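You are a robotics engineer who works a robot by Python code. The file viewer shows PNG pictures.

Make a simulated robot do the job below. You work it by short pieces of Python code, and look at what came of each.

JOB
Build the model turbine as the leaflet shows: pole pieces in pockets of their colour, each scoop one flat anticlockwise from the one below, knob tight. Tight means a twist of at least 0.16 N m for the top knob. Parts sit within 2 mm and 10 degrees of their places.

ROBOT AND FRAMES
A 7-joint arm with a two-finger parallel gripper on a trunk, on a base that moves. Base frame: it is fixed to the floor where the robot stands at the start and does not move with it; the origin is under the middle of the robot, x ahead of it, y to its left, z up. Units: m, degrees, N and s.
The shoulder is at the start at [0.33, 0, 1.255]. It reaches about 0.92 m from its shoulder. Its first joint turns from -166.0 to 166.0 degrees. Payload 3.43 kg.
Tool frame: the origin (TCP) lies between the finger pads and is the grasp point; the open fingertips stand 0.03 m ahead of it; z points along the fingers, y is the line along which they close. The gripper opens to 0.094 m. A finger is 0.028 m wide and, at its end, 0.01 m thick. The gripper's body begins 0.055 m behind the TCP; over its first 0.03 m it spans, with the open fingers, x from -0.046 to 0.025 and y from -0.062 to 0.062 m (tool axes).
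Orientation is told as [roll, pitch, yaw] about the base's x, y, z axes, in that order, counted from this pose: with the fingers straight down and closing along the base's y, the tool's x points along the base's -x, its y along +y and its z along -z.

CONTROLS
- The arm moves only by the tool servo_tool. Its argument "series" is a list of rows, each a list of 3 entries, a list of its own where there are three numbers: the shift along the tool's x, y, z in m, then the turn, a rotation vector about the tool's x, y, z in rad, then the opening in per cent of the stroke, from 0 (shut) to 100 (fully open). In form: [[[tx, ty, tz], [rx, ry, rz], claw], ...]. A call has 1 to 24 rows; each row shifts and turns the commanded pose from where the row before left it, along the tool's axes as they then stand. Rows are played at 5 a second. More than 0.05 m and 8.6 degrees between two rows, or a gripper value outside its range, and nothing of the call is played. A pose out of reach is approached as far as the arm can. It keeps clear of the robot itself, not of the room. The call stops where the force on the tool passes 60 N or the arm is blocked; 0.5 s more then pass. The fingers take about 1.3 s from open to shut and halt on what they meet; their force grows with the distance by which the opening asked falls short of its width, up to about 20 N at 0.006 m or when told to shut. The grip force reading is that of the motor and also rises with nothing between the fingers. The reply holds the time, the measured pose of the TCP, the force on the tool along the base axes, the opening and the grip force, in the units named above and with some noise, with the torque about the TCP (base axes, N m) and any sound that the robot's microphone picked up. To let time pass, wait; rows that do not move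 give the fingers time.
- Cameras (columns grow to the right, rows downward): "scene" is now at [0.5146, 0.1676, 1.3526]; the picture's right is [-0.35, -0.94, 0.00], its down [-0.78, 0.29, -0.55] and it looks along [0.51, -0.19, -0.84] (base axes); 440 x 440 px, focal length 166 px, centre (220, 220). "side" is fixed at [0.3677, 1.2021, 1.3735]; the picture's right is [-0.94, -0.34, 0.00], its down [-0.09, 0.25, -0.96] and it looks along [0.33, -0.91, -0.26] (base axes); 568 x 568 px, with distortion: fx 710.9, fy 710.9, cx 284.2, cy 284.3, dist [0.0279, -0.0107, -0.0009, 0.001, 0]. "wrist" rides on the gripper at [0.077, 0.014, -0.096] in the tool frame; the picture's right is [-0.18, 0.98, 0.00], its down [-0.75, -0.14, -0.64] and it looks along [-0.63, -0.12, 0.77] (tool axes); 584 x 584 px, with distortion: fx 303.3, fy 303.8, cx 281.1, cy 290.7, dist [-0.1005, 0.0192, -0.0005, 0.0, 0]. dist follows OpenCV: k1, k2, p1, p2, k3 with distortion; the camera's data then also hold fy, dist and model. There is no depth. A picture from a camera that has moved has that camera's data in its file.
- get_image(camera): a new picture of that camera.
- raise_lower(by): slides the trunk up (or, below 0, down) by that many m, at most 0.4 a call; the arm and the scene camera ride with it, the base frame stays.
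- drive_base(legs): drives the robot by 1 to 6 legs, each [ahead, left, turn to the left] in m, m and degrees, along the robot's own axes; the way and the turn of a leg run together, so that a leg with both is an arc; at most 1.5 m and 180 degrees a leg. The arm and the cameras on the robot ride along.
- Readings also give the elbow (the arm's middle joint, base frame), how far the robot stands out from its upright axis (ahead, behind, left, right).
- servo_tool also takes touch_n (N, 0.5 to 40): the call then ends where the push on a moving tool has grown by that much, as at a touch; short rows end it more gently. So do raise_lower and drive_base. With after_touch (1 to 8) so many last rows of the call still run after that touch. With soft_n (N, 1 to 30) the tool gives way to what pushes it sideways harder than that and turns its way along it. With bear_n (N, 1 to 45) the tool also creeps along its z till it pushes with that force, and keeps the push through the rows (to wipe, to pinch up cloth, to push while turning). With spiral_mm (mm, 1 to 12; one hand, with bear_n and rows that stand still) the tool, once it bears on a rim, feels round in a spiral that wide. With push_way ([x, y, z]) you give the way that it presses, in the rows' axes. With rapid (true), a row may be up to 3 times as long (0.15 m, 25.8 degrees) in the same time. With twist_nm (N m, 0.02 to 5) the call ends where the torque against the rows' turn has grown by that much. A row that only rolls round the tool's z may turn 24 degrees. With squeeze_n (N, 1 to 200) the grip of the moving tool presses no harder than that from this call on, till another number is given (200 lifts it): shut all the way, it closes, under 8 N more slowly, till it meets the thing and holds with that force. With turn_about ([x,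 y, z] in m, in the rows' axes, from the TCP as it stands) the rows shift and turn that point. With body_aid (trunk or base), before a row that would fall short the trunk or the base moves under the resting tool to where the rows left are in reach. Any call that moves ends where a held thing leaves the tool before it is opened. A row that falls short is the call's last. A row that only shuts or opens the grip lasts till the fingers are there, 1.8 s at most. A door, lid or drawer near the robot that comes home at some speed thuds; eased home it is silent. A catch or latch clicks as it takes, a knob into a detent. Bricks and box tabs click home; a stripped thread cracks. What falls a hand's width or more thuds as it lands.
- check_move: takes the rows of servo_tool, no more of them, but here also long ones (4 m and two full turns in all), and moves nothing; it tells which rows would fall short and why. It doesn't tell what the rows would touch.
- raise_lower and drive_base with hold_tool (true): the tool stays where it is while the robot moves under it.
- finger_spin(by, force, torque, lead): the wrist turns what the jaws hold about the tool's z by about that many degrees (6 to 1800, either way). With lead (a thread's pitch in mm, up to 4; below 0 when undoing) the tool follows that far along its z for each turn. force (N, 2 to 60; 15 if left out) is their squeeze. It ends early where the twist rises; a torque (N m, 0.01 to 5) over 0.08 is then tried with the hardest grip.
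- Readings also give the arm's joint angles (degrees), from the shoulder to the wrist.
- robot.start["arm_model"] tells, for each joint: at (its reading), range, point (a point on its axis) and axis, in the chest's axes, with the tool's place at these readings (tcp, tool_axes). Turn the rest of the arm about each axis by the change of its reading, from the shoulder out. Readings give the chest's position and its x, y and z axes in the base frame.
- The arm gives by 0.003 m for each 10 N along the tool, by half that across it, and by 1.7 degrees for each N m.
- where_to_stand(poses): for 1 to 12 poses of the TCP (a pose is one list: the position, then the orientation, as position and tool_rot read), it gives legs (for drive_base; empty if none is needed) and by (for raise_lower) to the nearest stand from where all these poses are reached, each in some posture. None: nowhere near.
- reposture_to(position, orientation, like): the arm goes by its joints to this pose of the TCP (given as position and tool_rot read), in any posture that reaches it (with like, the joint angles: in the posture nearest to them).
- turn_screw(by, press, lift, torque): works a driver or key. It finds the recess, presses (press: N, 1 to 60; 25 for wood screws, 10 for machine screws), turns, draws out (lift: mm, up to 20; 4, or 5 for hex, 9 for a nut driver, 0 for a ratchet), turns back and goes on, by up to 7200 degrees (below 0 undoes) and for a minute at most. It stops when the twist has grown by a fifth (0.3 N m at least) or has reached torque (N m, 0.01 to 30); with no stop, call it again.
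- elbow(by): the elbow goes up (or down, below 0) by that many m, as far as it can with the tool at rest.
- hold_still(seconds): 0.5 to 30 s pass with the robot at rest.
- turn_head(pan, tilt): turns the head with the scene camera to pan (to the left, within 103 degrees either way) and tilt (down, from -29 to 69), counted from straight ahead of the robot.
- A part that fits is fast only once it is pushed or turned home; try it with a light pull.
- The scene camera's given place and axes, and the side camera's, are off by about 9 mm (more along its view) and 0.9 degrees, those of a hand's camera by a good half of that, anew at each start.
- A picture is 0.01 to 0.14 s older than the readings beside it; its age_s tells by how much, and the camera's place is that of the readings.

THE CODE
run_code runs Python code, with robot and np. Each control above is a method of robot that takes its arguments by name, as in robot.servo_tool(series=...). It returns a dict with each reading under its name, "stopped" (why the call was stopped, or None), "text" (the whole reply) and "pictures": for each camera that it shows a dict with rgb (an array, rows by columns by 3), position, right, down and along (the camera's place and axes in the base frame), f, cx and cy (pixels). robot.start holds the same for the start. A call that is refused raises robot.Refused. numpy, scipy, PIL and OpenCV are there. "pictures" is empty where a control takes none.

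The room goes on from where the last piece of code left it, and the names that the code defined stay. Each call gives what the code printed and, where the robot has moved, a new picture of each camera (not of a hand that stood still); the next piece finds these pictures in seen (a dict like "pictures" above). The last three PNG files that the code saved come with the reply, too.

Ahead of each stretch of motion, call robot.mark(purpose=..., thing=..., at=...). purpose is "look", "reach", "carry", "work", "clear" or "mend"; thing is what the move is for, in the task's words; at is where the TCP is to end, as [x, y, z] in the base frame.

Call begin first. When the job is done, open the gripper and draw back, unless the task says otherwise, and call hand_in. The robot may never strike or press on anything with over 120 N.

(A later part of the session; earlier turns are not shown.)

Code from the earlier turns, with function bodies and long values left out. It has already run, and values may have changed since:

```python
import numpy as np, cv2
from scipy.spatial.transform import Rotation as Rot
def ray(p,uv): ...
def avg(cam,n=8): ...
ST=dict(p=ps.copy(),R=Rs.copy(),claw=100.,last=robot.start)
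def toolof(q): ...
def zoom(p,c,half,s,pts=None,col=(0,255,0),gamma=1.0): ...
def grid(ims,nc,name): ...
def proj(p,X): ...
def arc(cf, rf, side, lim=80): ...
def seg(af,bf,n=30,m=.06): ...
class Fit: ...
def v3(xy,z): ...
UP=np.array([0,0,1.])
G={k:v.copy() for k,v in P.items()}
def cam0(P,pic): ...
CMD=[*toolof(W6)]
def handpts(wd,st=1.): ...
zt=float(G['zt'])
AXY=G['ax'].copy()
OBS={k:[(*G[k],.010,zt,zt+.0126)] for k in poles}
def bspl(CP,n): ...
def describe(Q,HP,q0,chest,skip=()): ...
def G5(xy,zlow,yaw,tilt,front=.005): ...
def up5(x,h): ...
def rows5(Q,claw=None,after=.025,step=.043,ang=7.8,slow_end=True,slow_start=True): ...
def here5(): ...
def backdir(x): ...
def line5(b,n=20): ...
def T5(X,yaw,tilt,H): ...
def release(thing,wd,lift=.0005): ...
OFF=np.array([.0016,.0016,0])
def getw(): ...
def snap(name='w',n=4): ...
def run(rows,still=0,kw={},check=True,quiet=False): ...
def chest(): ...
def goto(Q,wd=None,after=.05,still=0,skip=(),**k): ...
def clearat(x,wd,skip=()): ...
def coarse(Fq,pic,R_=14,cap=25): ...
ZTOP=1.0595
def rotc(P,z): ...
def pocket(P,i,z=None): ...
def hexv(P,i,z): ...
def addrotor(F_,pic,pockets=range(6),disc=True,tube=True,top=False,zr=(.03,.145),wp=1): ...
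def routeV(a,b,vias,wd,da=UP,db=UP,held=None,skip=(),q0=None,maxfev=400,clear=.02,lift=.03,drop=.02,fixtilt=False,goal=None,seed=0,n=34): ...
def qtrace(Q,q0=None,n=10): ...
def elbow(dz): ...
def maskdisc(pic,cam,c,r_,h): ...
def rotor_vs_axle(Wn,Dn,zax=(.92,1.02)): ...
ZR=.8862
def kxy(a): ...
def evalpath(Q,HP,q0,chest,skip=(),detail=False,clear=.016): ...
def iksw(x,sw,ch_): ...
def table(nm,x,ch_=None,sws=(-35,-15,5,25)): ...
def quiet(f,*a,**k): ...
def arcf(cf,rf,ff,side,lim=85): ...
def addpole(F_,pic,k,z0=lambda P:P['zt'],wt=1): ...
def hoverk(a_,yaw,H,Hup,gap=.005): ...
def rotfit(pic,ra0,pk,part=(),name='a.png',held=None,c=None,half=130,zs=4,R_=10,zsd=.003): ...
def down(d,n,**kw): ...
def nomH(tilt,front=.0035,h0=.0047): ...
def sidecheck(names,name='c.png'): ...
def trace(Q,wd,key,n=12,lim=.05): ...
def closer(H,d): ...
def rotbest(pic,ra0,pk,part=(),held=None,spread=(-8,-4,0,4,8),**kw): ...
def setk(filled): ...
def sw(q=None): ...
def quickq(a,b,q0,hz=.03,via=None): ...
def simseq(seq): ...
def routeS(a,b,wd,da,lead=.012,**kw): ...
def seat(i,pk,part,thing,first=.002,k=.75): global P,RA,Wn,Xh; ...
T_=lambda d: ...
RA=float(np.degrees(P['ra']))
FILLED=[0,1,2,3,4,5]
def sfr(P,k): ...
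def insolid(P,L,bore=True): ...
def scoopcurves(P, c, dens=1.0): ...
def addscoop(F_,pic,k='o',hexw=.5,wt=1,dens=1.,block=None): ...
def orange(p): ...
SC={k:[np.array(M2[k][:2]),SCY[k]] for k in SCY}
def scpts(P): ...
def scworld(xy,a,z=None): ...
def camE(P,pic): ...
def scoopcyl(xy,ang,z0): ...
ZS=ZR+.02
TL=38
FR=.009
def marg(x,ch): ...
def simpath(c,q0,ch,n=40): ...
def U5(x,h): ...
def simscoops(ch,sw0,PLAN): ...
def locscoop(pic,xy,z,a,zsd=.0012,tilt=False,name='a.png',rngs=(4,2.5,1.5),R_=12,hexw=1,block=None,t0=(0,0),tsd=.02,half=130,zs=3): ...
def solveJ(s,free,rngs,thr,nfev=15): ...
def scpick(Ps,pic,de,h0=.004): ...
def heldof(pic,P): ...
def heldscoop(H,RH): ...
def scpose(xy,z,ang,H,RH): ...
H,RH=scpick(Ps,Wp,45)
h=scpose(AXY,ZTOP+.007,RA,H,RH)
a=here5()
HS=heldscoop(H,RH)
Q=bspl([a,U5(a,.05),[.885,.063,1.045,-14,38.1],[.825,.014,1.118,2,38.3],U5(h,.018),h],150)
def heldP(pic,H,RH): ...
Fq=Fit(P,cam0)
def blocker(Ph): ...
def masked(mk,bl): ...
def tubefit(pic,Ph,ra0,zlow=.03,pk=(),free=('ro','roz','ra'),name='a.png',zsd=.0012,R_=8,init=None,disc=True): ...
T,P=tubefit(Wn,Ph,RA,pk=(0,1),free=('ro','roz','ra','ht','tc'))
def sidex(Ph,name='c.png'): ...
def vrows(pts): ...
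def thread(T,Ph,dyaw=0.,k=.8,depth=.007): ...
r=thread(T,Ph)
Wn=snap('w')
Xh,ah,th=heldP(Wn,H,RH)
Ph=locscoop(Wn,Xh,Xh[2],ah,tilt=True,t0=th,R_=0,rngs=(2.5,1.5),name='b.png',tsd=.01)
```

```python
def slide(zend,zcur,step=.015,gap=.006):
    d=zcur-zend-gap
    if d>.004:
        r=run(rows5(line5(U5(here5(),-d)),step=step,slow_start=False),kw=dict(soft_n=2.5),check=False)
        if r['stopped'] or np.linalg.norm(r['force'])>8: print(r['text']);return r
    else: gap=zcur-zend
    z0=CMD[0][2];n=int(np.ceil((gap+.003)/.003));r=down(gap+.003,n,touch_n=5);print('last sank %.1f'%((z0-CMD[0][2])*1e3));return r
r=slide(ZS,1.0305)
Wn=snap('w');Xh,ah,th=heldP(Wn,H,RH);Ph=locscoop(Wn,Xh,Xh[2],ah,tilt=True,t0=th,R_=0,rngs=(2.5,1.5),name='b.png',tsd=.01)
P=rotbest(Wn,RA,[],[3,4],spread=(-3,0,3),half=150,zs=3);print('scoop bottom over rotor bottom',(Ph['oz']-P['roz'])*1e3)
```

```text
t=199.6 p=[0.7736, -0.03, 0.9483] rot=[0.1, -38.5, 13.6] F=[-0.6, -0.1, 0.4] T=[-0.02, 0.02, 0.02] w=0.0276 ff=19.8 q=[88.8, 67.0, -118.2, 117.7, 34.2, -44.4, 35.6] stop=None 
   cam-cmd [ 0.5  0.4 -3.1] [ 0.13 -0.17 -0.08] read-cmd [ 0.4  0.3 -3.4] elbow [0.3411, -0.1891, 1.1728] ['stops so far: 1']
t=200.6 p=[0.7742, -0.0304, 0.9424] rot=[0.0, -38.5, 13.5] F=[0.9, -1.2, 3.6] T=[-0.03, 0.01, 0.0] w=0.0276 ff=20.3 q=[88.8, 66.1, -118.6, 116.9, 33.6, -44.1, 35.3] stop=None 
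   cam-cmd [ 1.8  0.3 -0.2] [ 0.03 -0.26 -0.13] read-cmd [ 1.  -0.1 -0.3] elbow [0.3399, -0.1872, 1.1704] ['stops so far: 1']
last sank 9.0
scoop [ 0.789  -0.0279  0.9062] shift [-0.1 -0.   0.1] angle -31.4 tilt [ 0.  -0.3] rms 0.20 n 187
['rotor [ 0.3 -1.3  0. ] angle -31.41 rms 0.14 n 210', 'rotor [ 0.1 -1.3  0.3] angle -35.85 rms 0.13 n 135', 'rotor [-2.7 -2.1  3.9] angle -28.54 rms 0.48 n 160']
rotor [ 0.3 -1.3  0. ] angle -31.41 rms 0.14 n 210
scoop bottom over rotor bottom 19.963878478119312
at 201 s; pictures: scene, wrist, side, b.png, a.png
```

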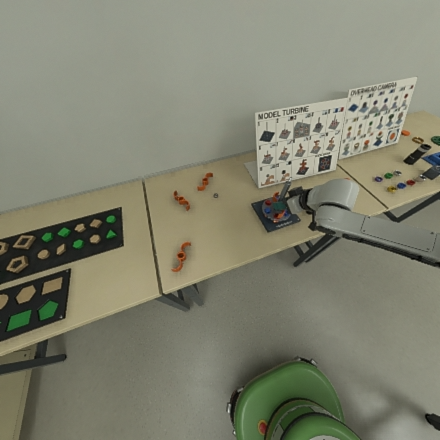

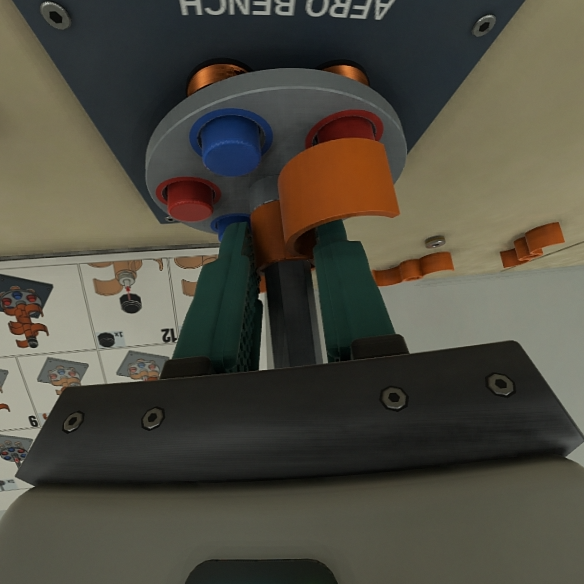

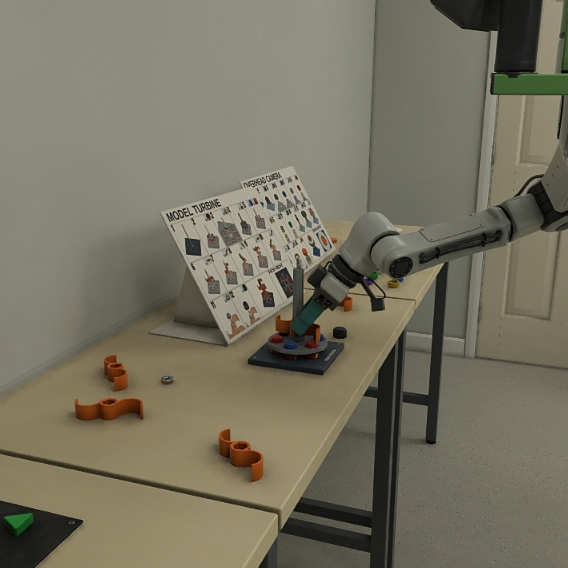

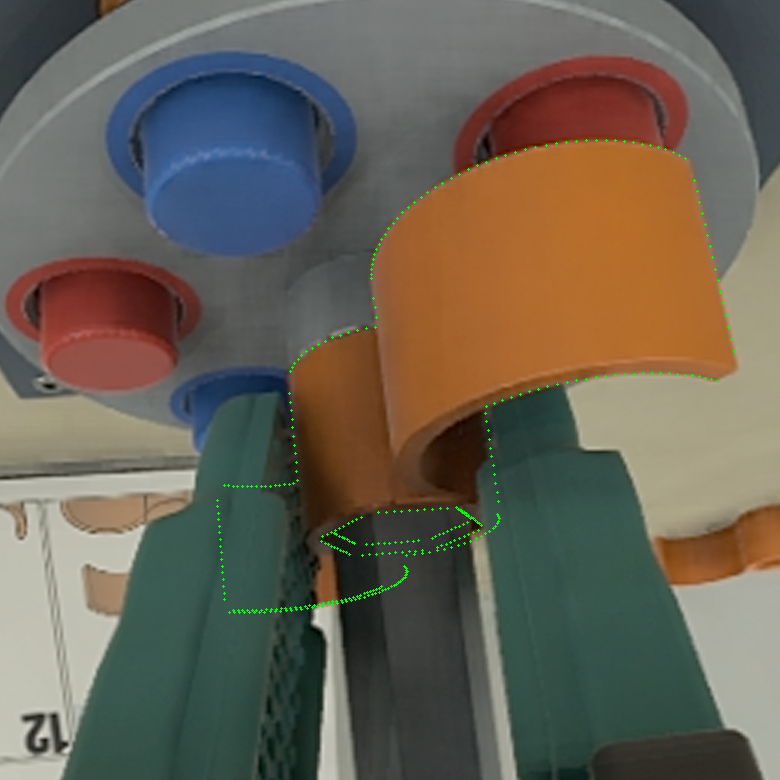

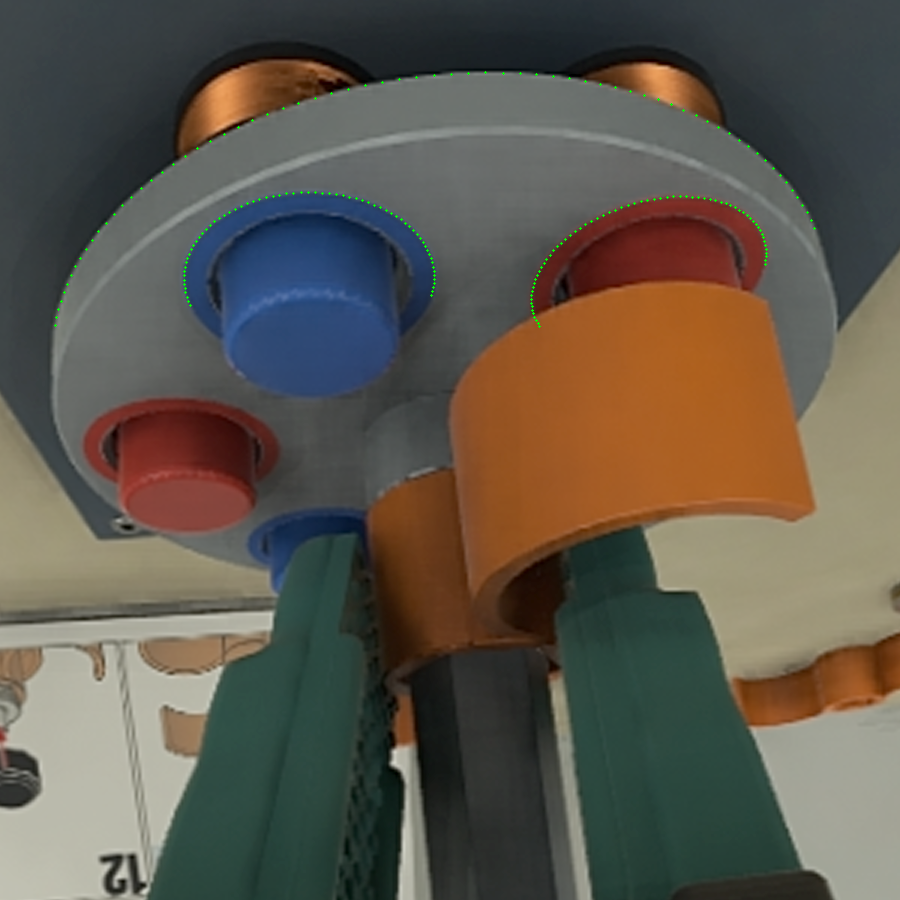

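```python
r=release('first scoop',.041,lift=.0008)
RA=-31.4
def setstack(n):
    for j in range(n): OBS[f'S{j}']=scoopcyl(AXY,RA+60*j,ZS+.026*j)
setstack(1);setk(FILLED)
k,de='scB',32
g=G5(SC[k][0],zt+.004,SC[k][1]+de,TL,FR);b=up5(g,.035);a=here5();bd=backdir(a)
a2=a+np.r_[bd*.03,0,0]
Qv,qe=routeV(a2,b,[[[.73,.06,1.0,18,38],[.86,.22,.97,30,38]],[[.74,.08,.99,18,38],[.87,.24,.97,30,38]]],.041,da=bd,db=backdir(b)*.5+UP*.5,lift=.03,drop=.015,clear=.024,maxfev=200);print(sw(qe))
Q=np.vstack([np.linspace(a,a2,10)[:-1],Qv]);trace(Q,.041,'S0',lim=.08);trace(Q,.041,'tube',lim=.12,n=16);qtrace(Q)
```

```text
t=201.5 p=[0.7745, -0.029, 0.9393] rot=[0.1, -38.5, 13.5] F=[-0.2, -0.7, -0.4] T=[0.01, 0.02, -0.03] w=0.0408 ff=0.0 q=[88.7, 65.9, -118.7, 116.7, 33.3, -44.1, 35.4] stop=None 
   cam-cmd [ 1.9  2.5 -2.5] [ 0.11 -0.28 -0.04] read-cmd [ 1.3  1.3 -4.2] elbow [0.3399, -0.1848, 1.1683] ['stops so far: 1']
[0.93 1.05]
cost 0.512 vias [[0.689, 0.029, 0.995, 16.773, 38.688], [0.833, 0.114, 0.969, 28.872, 37.844]]
 len 0.47 hand: all 10mm tube, mid 15mm tube, end 15mm scB; arm 107mm axle; limit 15 (j4); ikerr 0.2; end q [  27.   67. -103.   77.   52.  -38.   27.] elbow [0.62 0.03 1.18]
-10.1
S0 [(0, 5.0), (13, 5.4), (27, 10.7), (37, 10.7), (43, 12.6), (50, 17.0), (55, 19.9), (61, 99.0), (65, 99.0), (71, 99.0), (75, 99.0), (79, 99.0)]
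tube [(0, 9.0), (17, 9.0), (34, 11.0), (43, 13.2), (50, 13.5), (57, 14.2), (64, 16.3), (71, 17.5), (76, 19.3), (81, 99.0), (86, 99.0), (91, 99.0), (94, 99.0), (100, 99.0), (108, 99.0), (119, 99.0)]
[[89, 67, -119, 117, 34, -44, 35], [93, 70, -119, 124, 35, -46, 36], [95, 71, -120, 129, 34, -48, 37], [94, 69, -121, 132, 31, -51, 38], [89, 67, -120, 131, 30, -52, 39], [80, 66, -117, 126, 32, -52, 39], [67, 65, -113, 117, 36, -50, 37], [51, 65, -107, 103, 40, -47, 35], [35, 66, -104, 88, 47, -42, 31], [27, 67, -103, 77, 52, -38, 27]]
at 202 s; pictures: scene, wrist, side
```

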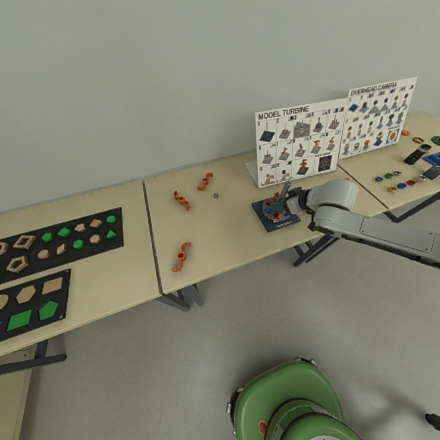

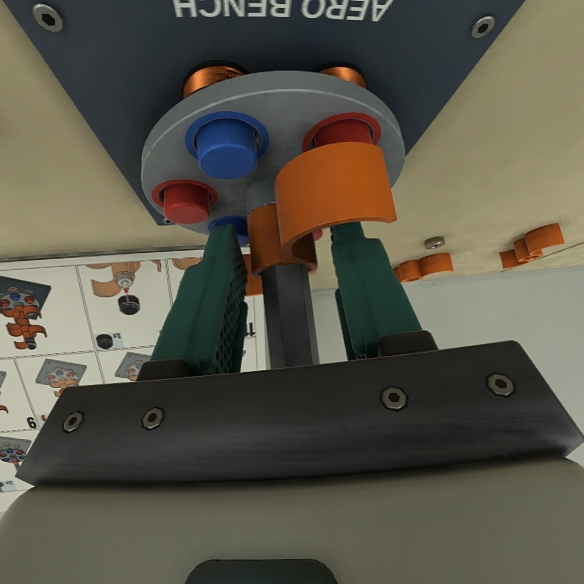

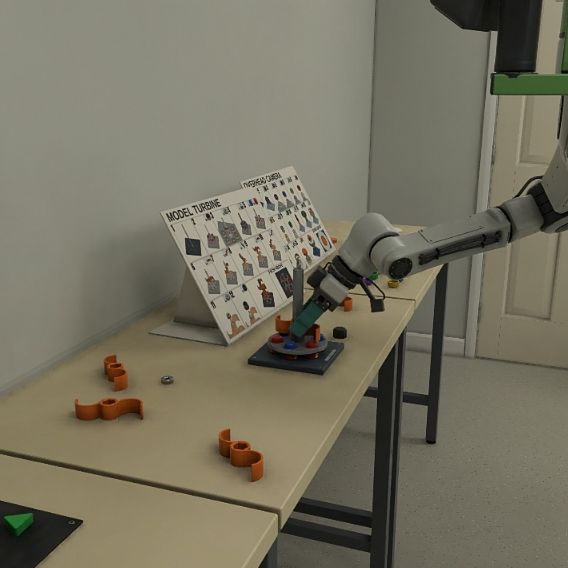

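```python
robot.mark(purpose='reach',thing='second scoop',at=(g[:3]+OFF).tolist())
r=goto(Q,wd=.046,after=.2,still=1,step=.03)
Wp=snap('w');Ps=locscoop(Wp,SC[k][0],zt,SC[k][1],R_=16,rngs=(6,4,2.5,1.5))
```

```text
opened clearance 17 mm scB
t=206.0 p=[0.9745, 0.3191, 0.9327] rot=[-0.3, -38.1, 39.2] F=[0.6, -0.2, 0.3] T=[0.03, 0.01, 0.03] w=0.0456 ff=0.0 q=[26.3, 66.4, -101.7, 77.4, 51.5, -38.9, 27.2] stop=None 
   cam-cmd [0.9 1.1 1.3] [ 0.   -0.26 -0.08] read-cmd [1.7 1.4 0.8] elbow [0.62, 0.0254, 1.1779] ['stops so far: 1']
scoop [0.9836 0.3269 0.8595] shift [-0.4  0.4 -1.2] angle 8.3 tilt [0. 0.] rms 0.30 n 382
at 206 s; pictures: scene, wrist, side, a.png
```

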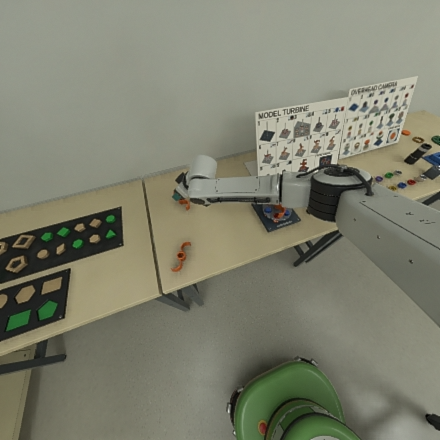

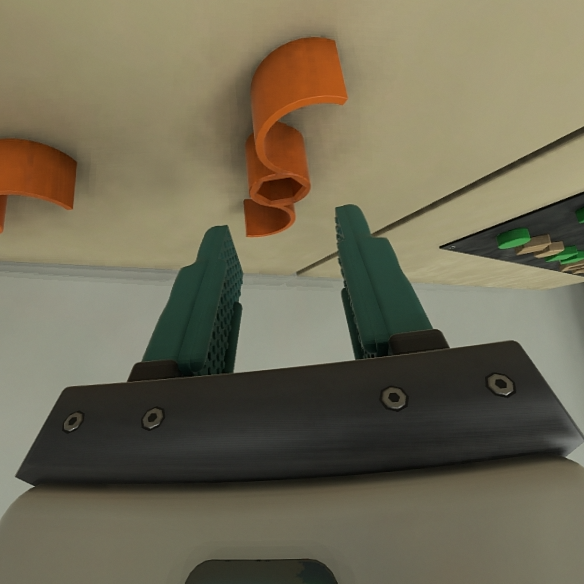

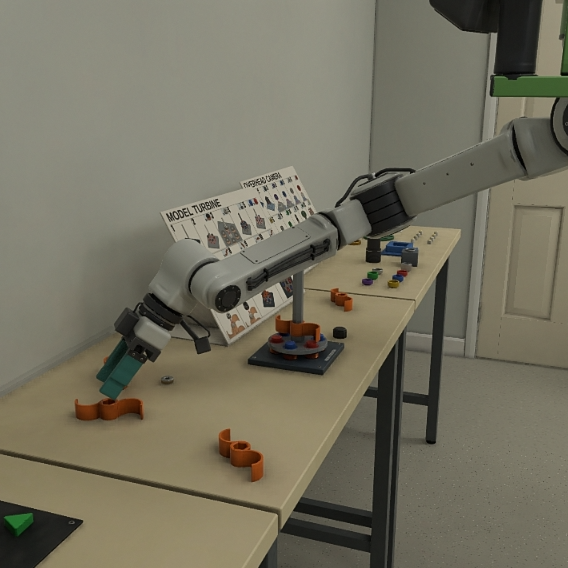

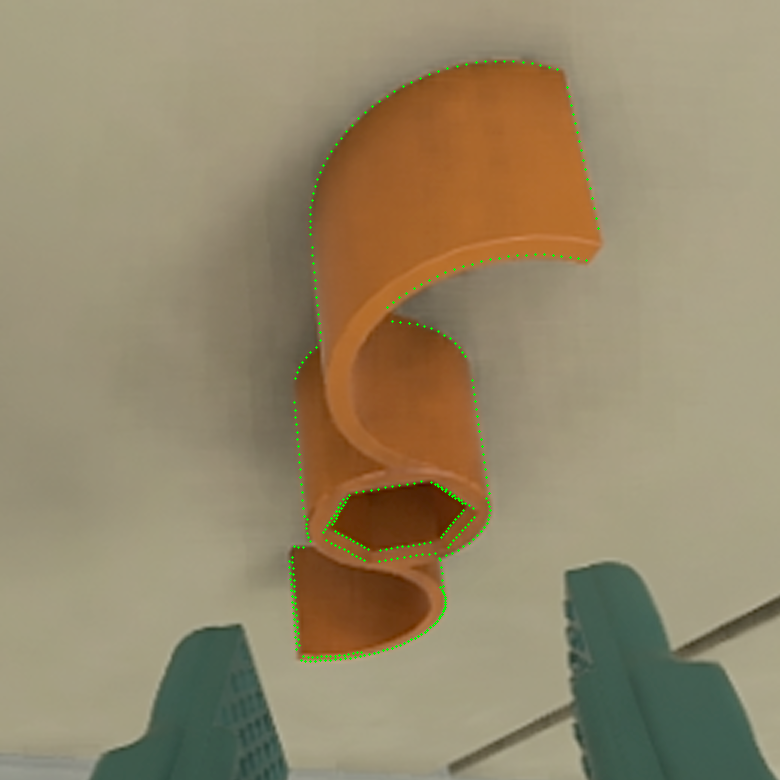

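```python
PLAN=[('scB',43,29),('scE',46,-91),('scC',45,-31),('scA',43,29)]
simscoops(chest(),-10,PLAN)
H,RH=scpick(Ps,Wp,43,h0=.0045)
OBS.pop('scB',None)
h=scpose(AXY,ZTOP+.007,RA+60,H,RH);a=here5();HS=heldscoop(H,RH);print(h)
Q=bspl([a,U5(a,.05),np.r_[.93,.22,1.03,a[3]*.7+h[3]*.3,a[4]],np.r_[.825,.05,1.125,a[3]*.2+h[3]*.8,h[4]],U5(h,.018),h],150)
qe=describe(Q[::2],np.vstack([handpts(.0276,.8),HS]),ST['last']['joint angles'],chest());print(sw(qe));qtrace(Q)
```

```text
top[39 j4 q6<-35 sw -6] down[43 j4 q6<-63 sw -7]
 to scE[47 j3 q6<-35 sw -12] top[6 j6 q6<-35 sw -26] down[6 j6 q6<-94 sw -25]
 to scC[13 j6 q6<-52 sw -20] top[16 j4 q6<-52 sw -8] down[16 j4 q6<-52 sw -13]
 to scA[8 j4 q6<-52 sw -52] top[7 j4 q6<-63 sw -14] down[39 j6 q6<-72 sw -14]

t=207.9 p=[0.9745, 0.3137, 0.8929] rot=[-0.1, -38.2, 51.3] F=[-0.4, -0.4, -0.1] T=[0.0, 0.02, 0.01] w=0.0456 ff=0.2 q=[23.5, 68.0, -105.6, 68.8, 73.6, -30.3, 0.2] stop=None 
   cam-cmd [ 0.2 -1.9 -1.6] [ 0.13 -0.18 -0.05] read-cmd [ 0.4 -1.  -2.2] elbow [0.6299, 0.0418, 1.1862] ['stops so far: 1']
t=209.0 p=[0.9746, 0.3137, 0.8926] rot=[0.0, -38.2, 51.3] F=[-0.7, -0.6, -0.2] T=[0.02, -0.04, -0.05] w=0.0278 ff=20.1 q=[23.4, 68.0, -105.5, 68.8, 73.6, -30.4, 0.2] stop=None 
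scoop [0.985  0.3271 0.8609] shift [1.4 0.2 1.5] angle 8.3 tilt [-0.3  0.2] rms 0.26 n 282
in hand [ 0.0063 -0.0001  0.0374] front/height mm [10.6  1.1] tilt 38.6 side lean -0.1
[ 0.7823 -0.0443  1.0997 71.4807 38.5544]
 len 0.50 hand: all 1mm table, mid 22mm axle, end 8mm axle; arm 111mm axle; limit 38 (j2); ikerr 0.1; end q [ 80.  84. -91. 103. 115. -66. -54.] elbow [ 0.4  -0.21  1.29]
-0.0
[[24, 68, -106, 70, 73, -31, 1], [29, 72, -105, 78, 73, -34, 3], [36, 76, -105, 88, 76, -37, 1], [44, 80, -103, 96, 82, -40, -5], [53, 84, -101, 102, 90, -43, -14], [62, 86, -97, 107, 99, -49, -25], [69, 86, -94, 108, 106, -54, -35], [75, 86, -91, 107, 111, -60, -44], [78, 85, -90, 105, 114, -64, -50], [80, 84, -91, 103, 115, -66, -54]]
at 209 s; pictures: scene, wrist, side, b.png
```

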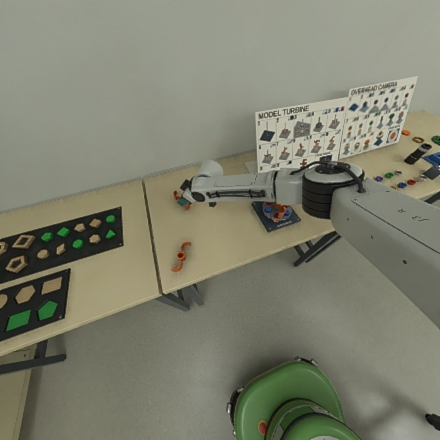

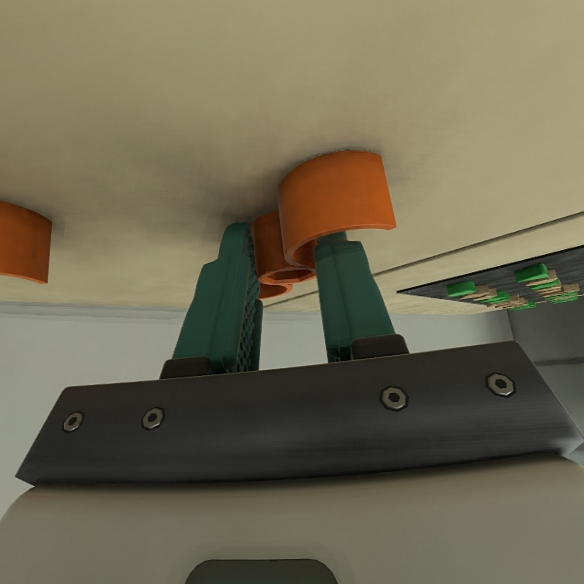

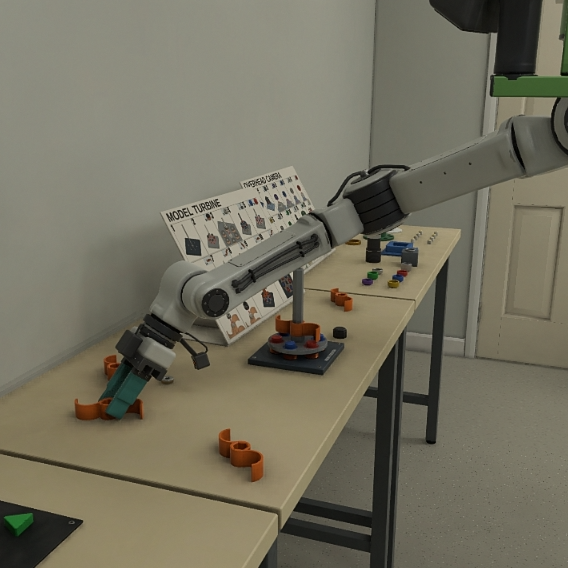

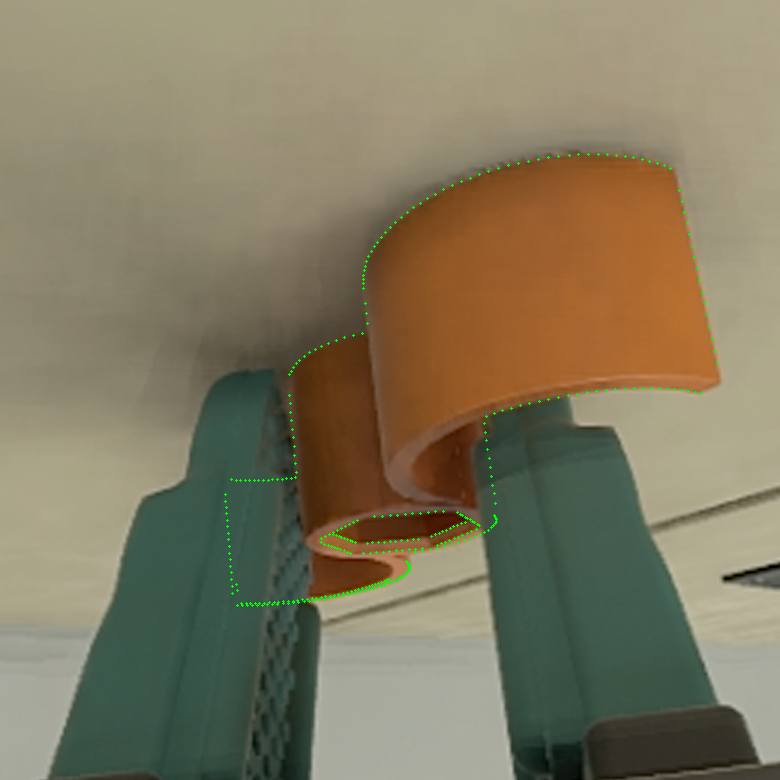

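```python
robot.mark(purpose='carry',thing='second scoop',at=(scpose(AXY,ZS+.026,RA+60,H,RH)[:3]+OFF).tolist())
r=goto(Q,still=1)
def attop(n,pk):
    global Wn,Ph,T,P,RA
    Wn=snap('w');Xh,ah,th=heldP(Wn,H,RH);Ph=locscoop(Wn,Xh,Xh[2],ah,tilt=True,t0=th,R_=0,rngs=(2.5,1.5),name=None,tsd=.01)
    T,P=tubefit(Wn,Ph,RA,zlow=.022+.026*n,pk=pk,disc=len(pk)>0)
    dy=(np.degrees(P['ra']-Ph['oa'])+30)%60-30
    print('hub - tube',(v3(Ph['oc'],Ph['oz'])-T)*1e3,'turn needed %.1f'%dy,'scoop angle - first scoop %.1f'%(np.degrees(Ph['oa']-P['ra'])%180));return dy
dy=attop(1,(1,2));sidex(Ph)
```

```text
t=212.2 p=[0.7825, -0.0435, 1.0996] rot=[0.4, -38.5, 71.3] F=[-0.2, 0.3, -1.0] T=[0.0, 0.01, 0.02] w=0.0278 ff=20.0 q=[79.6, 84.2, -90.8, 103.3, 114.8, -66.0, -54.4] stop=None 
   cam-cmd [-2.1 -1.1 -0.4] [ 0.08  0.33 -0.  ] read-cmd [-1.4 -0.8 -0.1] elbow [0.4044, -0.2117, 1.2943] ['stops so far: 1']
scoop [ 0.7858 -0.0279  1.0661] shift [-0.1 -0.  -0. ] angle 28.7 tilt [0.1 0.4] rms 0.23 n 272
tube top [-1.7 -1.8 -0.3] angle -31.6 e [-0.01 -0.   -0.03] rms 0.23 n 308 {}
hub - tube [-0.761   0.7571 28.3868] turn needed -0.2 scoop angle - first scoop 60.2
at 212 s; pictures: scene, wrist, side, a.png, c.png
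```

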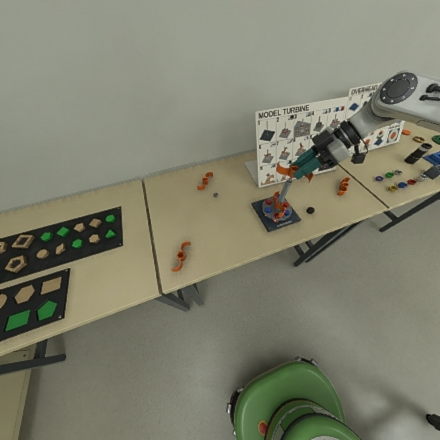

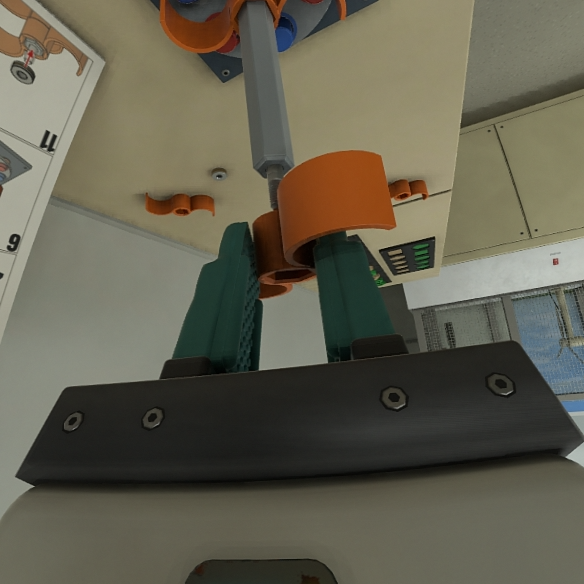

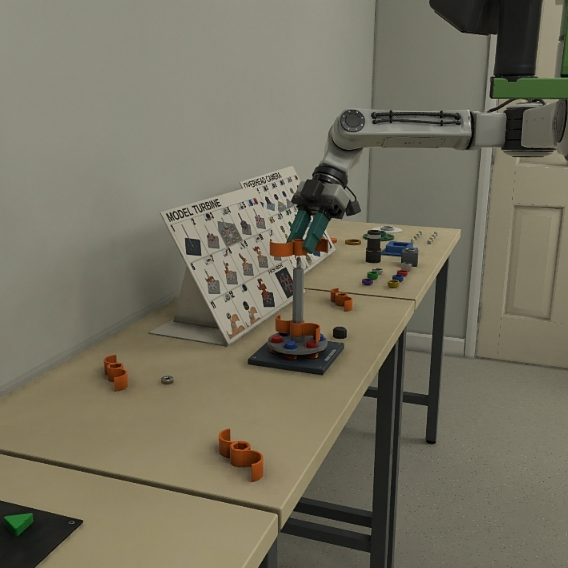

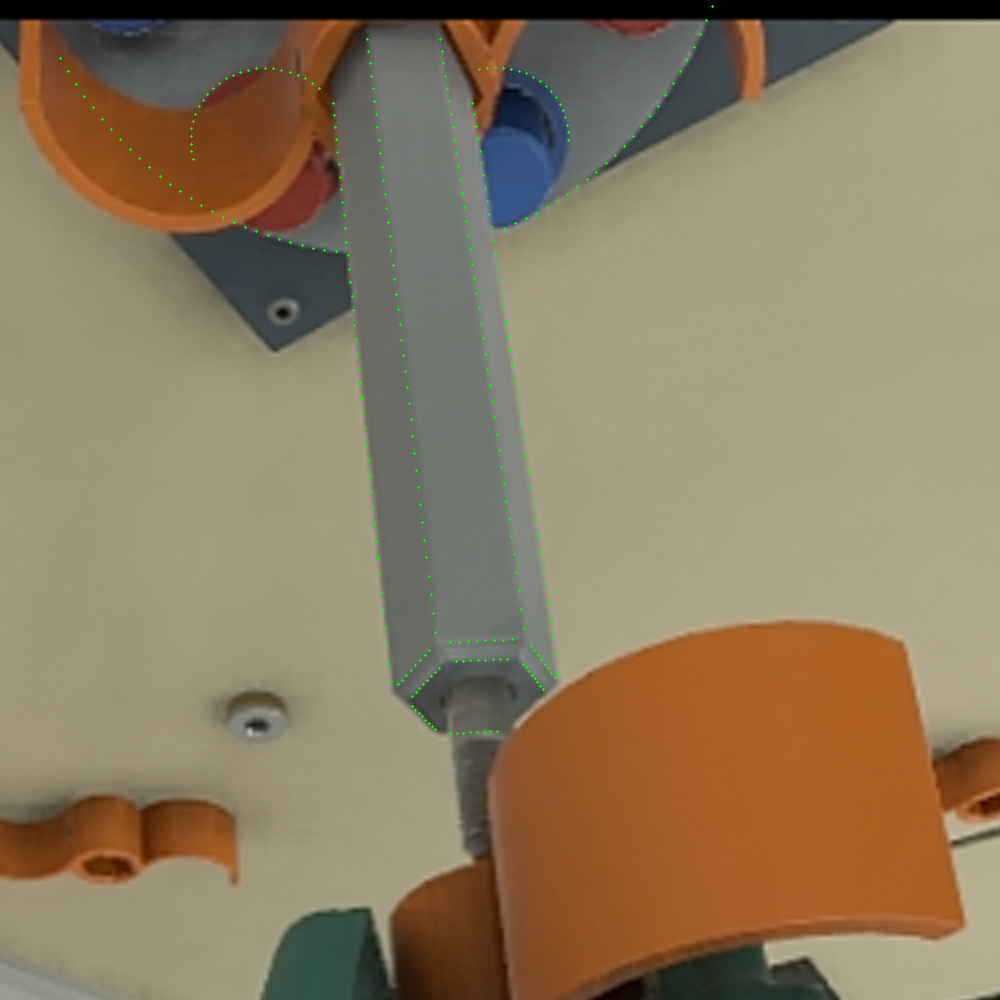

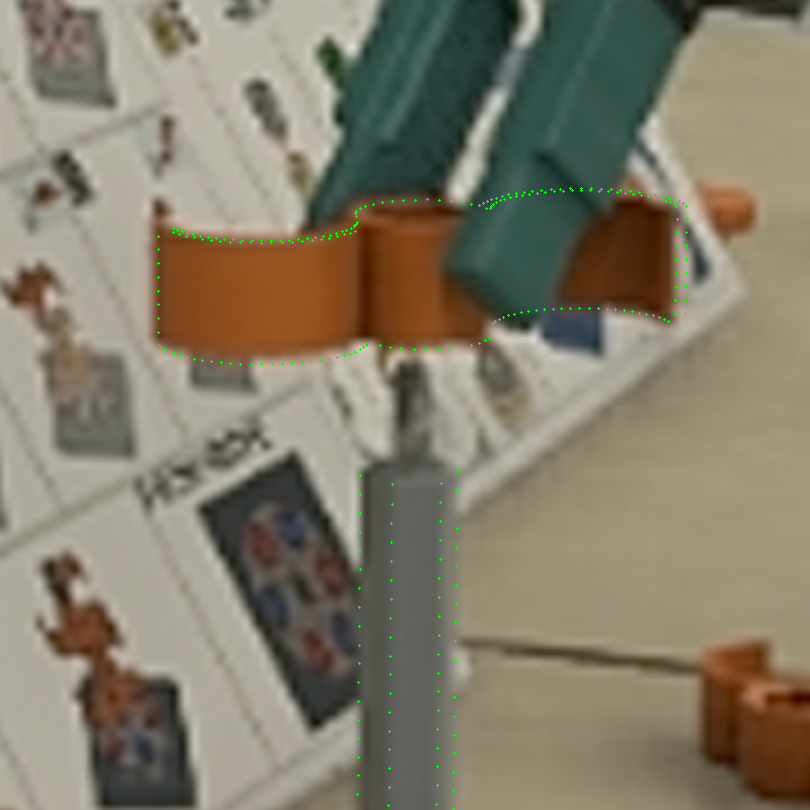

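```python
def putscoop(n,dy):
    global Wn,Ph,r
    r=thread(T,Ph,dyaw=dy if abs(dy)>.7 else 0)
    if r['stopped'] or np.linalg.norm(r['force'])>6: print(r['text']);return
    zc=(toolof(getw())[0]+CMD[0])[2]/2+(CMD[1]@H)[2];print('hub bottom',zc)
    r=slide(ZS+.026*n,zc)
    Wn=snap('w');Xh,ah,th=heldP(Wn,H,RH);Ph=locscoop(Wn,Xh,Xh[2],ah,tilt=True,t0=th,R_=0,rngs=(2.5,1.5),name=None,tsd=.01)
    Pl=locscoop(Wn,AXY+(Ph['oc']-AXY),Ph['oz']-.026,np.degrees(Ph['oa'])-60,R_=0,hexw=0,block=blocker(Ph),zsd=.003,name='b.png',half=170,zs=3,rngs=(3,2,1.5))
    print('step up %.1f mm, turn %.1f, off axis'%((Ph['oz']-Pl['oz'])*1e3,np.degrees(Ph['oa']-Pl['oa'])),(Ph['oc']-Pl['oc'])*1e3)
putscoop(1,dy)
```

```text
t=214.2 p=[0.7816, -0.0432, 1.0639] rot=[0.2, -38.5, 71.3] F=[0.0, 0.0, 0.0] T=[-0.02, -0.01, 0.01] w=0.0278 ff=20.4 q=[79.2, 80.9, -93.1, 102.0, 111.7, -64.8, -55.9] stop=None 
   cam-cmd [-1.2  1.1  0.2] [ 0.08  0.13 -0.13] read-cmd [-2.9  0.1 -0.4] elbow [0.4033, -0.2065, 1.2716] ['stops so far: 1']
hub bottom 1.0312154083210343
t=216.2 p=[0.7834, -0.0452, 0.9698] rot=[0.2, -38.5, 71.3] F=[0.2, 1.0, 0.0] T=[0.03, 0.0, 0.0] w=0.0278 ff=20.2 q=[77.9, 72.1, -98.0, 95.6, 104.9, -62.6, -61.6] stop=None 
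   cam-cmd [-2.  -1.8 -0.5] [0.2  0.32 0.05] read-cmd [-1.1 -1.9 -1.5] elbow [0.4092, -0.1911, 1.2119] ['stops so far: 1']
t=217.7 p=[0.7823, -0.0443, 0.965] rot=[0.2, -38.5, 71.3] F=[-0.4, 0.2, 1.2] T=[0.0, -0.03, -0.01] w=0.0278 ff=20.0 q=[77.7, 71.4, -98.1, 95.1, 104.4, -62.5, -62.0] stop=stopped in row 4: the force on the tool changed by as much as was asked; the commanded pose now lies on the row's line, as far along as the tool got 
   cam-cmd [-1.4  0.1 -0.3] [ 0.01  0.22 -0.07] read-cmd [-2.2 -1.   0.3] elbow [0.4119, -0.1922, 1.2055] ['stops so far: 1']
last sank 6.6
scoop [ 0.7871 -0.0274  0.9312] shift [-0.2 -0.  -0. ] angle 28.7 tilt [0.  0.4] rms 0.21 n 185
scoop [ 0.7873 -0.0273  0.905 ] shift [ 0.1  0.1 -0.2] angle -32.3 tilt [0. 0.] rms 0.25 n 219
step up 26.2 mm, turn 61.0, off axis [-0.1486 -0.1111]
at 218 s; pictures: scene, wrist, side, b.png
```

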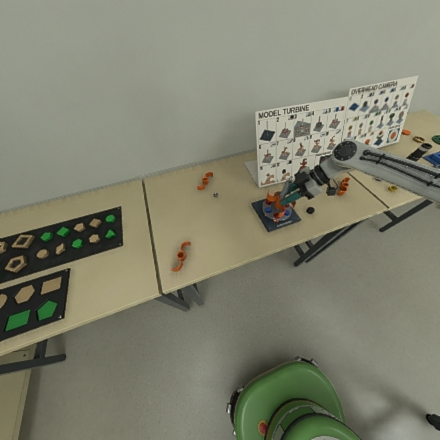

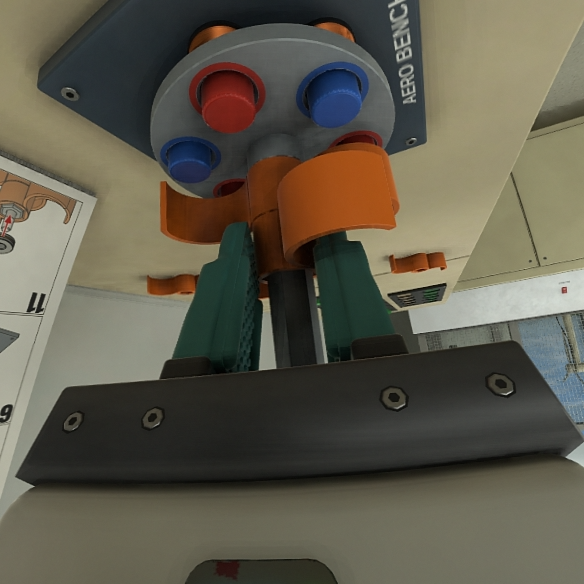

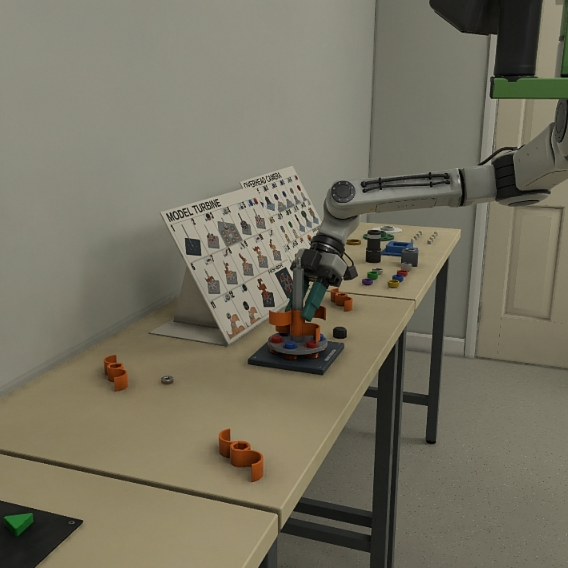

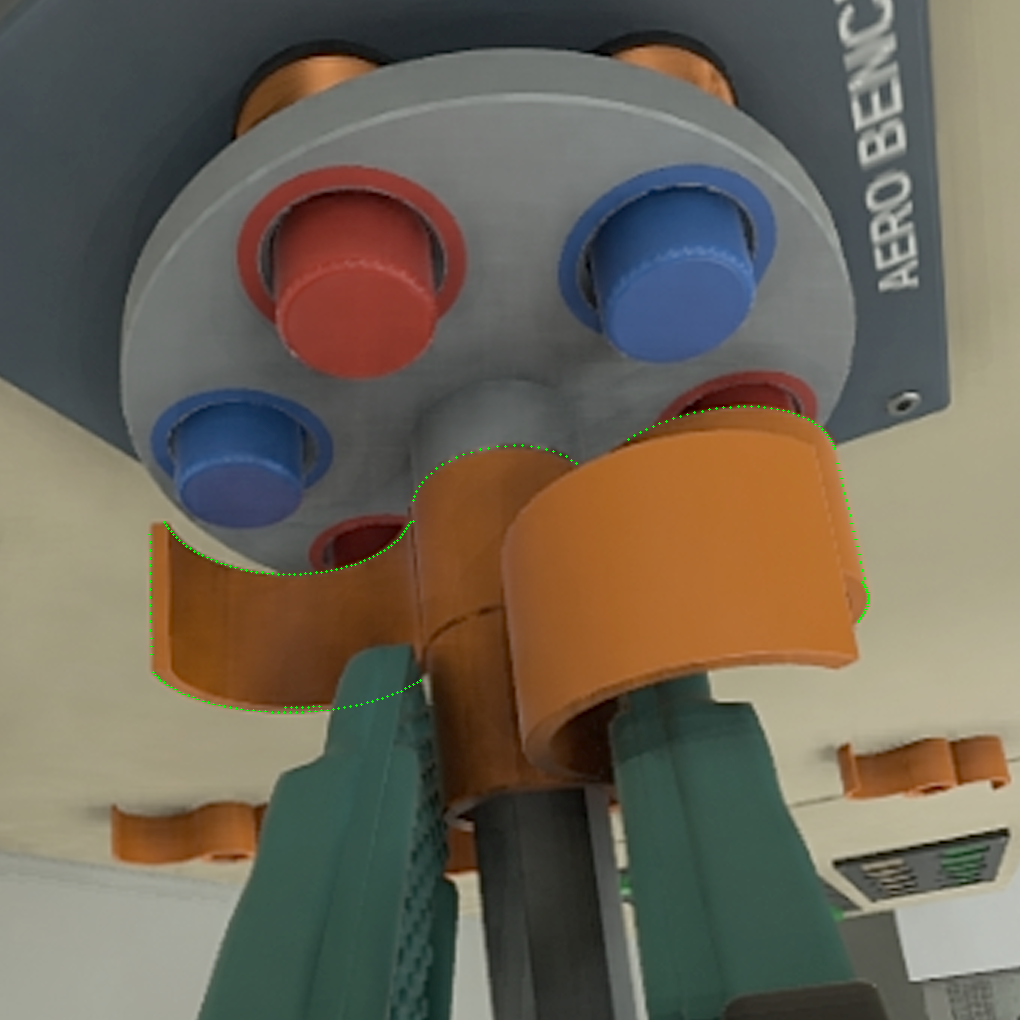

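```python
r=release('second scoop',.041,lift=.0012)
RA=-31.8;setstack(2)
k='scE'
for de in(43,46,49,52): print(de,clearat(G5(SC[k][0],zt+.004,SC[k][1]+de,TL,FR),.046))
de=48
g=G5(SC[k][0],zt+.005,SC[k][1]+de,TL,FR);b=up5(g,.035);a=here5();bd=backdir(a)
a2=a+np.r_[bd*.03,0,0]
Qv,qe=routeV(a2,b,[[[.765,-.15,1.02,50,38],[.77,-.3,.98,5,38]]],.041,da=bd,db=backdir(b)*.3+UP*.7,lift=.02,drop=.015,clear=.024,maxfev=120);print(sw(qe))
Q=np.vstack([np.linspace(a,a2,10)[:-1],Qv]);trace(Q,.041,'S1',lim=.08);trace(Q,.041,'tube',lim=.12,n=12);qtrace(Q)
top=G5(AXY,1.072,RA-60+de,TL,FR)
q_,t=simpath([g,U5(g,.05),np.r_[.785,-.27,1.04,-25,38],np.r_[.775,-.09,1.125,-38,38],U5(top,.018),top],qe,chest());print(t,q_.round())
```

```text
t=219.0 p=[0.7843, -0.0431, 0.965] rot=[0.0, -38.5, 71.5] F=[0.4, 0.1, -0.8] T=[0.01, -0.01, 0.01] w=0.0407 ff=0.0 q=[78.0, 71.4, -98.1, 95.5, 104.1, -62.4, -61.9] stop=None 
   cam-cmd [-1.5 -1.3  0.5] [ 0.01 -0.01  0.09] read-cmd [-0.2  0.2 -0.9] elbow [0.4072, -0.19, 1.2096] ['stops so far: 1']
43 {'scE': np.float64(8.5), 'low': np.float64(46.1)}
46 {'scE': np.float64(7.2), 'low': np.float64(46.1)}
49 {'scE': np.float64(5.4), 'low': np.float64(46.1)}
52 {'scE': np.float64(4.1), 'low': np.float64(46.1)}
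[0.51]
cost 0.505 vias [[0.77, -0.173, 0.992, 41.007, 38.113], [0.781, -0.26, 0.959, 18.88, 38.211]]
 len 0.33 hand: all 6mm S1, mid 11mm S1, end 16mm scE; arm 131mm axle; limit 44 (j3); ikerr 0.1; end q [  84.   69. -101.   70.   64.  -35.   15.] elbow [ 0.37 -0.19  1.19]
-6.5
S1 [(0, 5.2), (10, 5.1), (23, 7.9), (31, 7.8), (36, 7.1), (41, 6.1), (46, 6.7), (52, 7.8), (58, 10.8), (64, 14.2), (71, 19.0), (79, 99.0)]
tube [(0, 9.3), (17, 9.3), (31, 11.1), (37, 12.7), (46, 16.5), (53, 99.0), (62, 99.0), (71, 99.0), (84, 99.0), (95, 99.0), (106, 99.0), (119, 99.0)]
[[78, 71, -98, 95, 104, -62, -62], [80, 74, -96, 96, 107, -65, -62], [83, 74, -96, 96, 105, -62, -58], [87, 74, -97, 95, 102, -57, -49], [89, 74, -99, 93, 97, -51, -41], [89, 74, -100, 91, 93, -47, -34], [90, 73, -101, 87, 88, -42, -23], [89, 72, -102, 82, 78, -38, -7], [87, 71, -102, 75, 68, -36, 9], [84, 69, -101, 70, 64, -36, 15]]
[9 j6 q6<-32 sw -22] [  70.   68.  -97.  130.   30. -106.   95.]
at 219 s; pictures: scene, wrist, side
```

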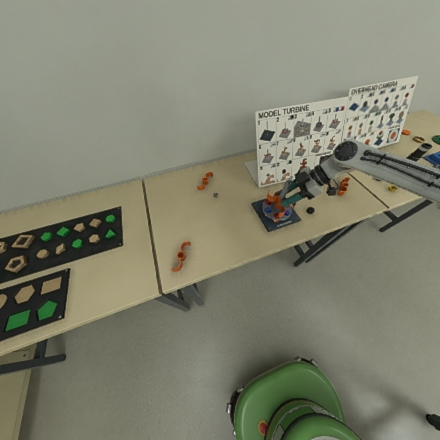

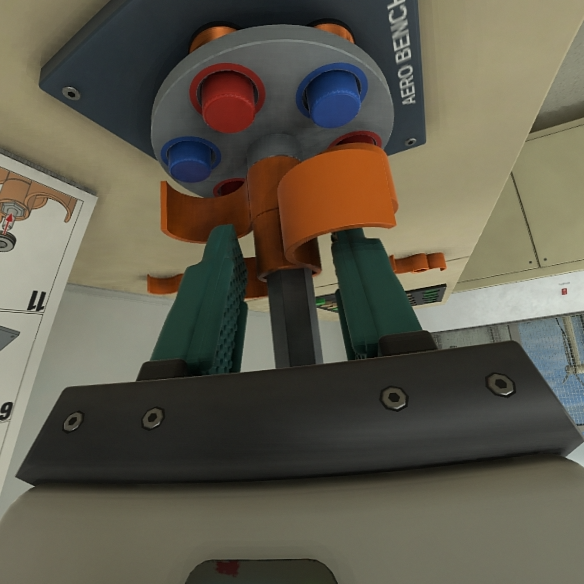

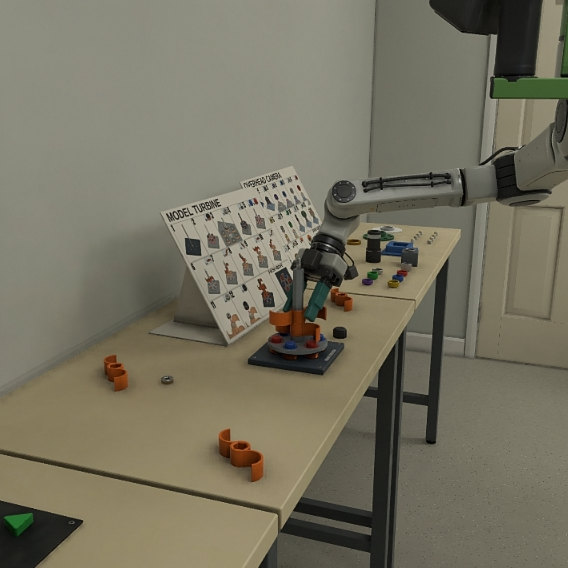

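```python
de=47
g=G5(SC[k][0],zt+.005,SC[k][1]+de,TL,FR);b=up5(g,.035);a=here5();bd=backdir(a)*.6+UP*.45;bd/=np.linalg.norm(bd)
a2=a+np.r_[bd*.025,0,0]
Qv=bspl([a2,a2+np.r_[bd*.025,0,0],[.768,-.17,1.01,43,38.2],[.778,-.29,.97,8,38.1],b+np.r_[(backdir(b)*.3+UP*.7)*.015,0,0],b],140)
Q=np.vstack([np.linspace(a,a2,10)[:-1],Qv]);qe=describe(Q[::2],handpts(.041,.8),ST['last']['joint angles'],chest());trace(Q,.041,'S1',lim=.08);trace(Q,.041,'tube',lim=.12,n=12)
robot.mark(purpose='reach',thing='third scoop',at=(g[:3]+OFF).tolist())
r=goto(Q,wd=.044,after=.15,still=1)
Wp=snap('w');Ps=locscoop(Wp,SC[k][0],zt,SC[k][1],R_=16,rngs=(6,4,2.5,1.5))
```

```text
len 0.38 hand: all 2mm S0, mid 9mm tube, end 16mm scE; arm 102mm axle; limit 44 (j3); ikerr 0.0; end q [  84.   69. -101.   70.   62.  -36.   17.] elbow [ 0.37 -0.19  1.19]
S1 [(0, 5.2), (8, 5.3), (17, 5.9), (27, 11.3), (31, 14.3), (38, 14.5), (42, 13.9), (49, 14.2), (55, 15.7), (63, 17.8), (69, 99.0), (79, 99.0)]
tube [(0, 9.3), (11, 9.3), (25, 9.3), (33, 8.8), (41, 9.1), (49, 12.4), (57, 17.9), (67, 99.0), (79, 99.0), (91, 99.0), (105, 99.0), (118, 99.0)]
 opened clearance 17 mm scE
t=222.5 p=[0.7822, -0.3826, 0.9317] rot=[-0.2, -37.7, -19.5] F=[0.3, -0.6, 0.2] T=[0.03, 0.02, -0.03] w=0.0437 ff=0.0 q=[84.6, 68.3, -100.7, 70.9, 61.7, -36.7, 16.6] stop=None 
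   cam-cmd [-3.8  1.  -1.3] [0.07 0.28 0.01] read-cmd [-2.7 -0.1 -1.2] elbow [0.3705, -0.1921, 1.1861] ['stops so far: 1']
scoop [ 0.7986 -0.3884  0.8601] shift [-0.2  1.1 -0.5] angle -66.9 tilt [0. 0.] rms 0.22 n 367
at 223 s; pictures: scene, wrist, side, a.png
```

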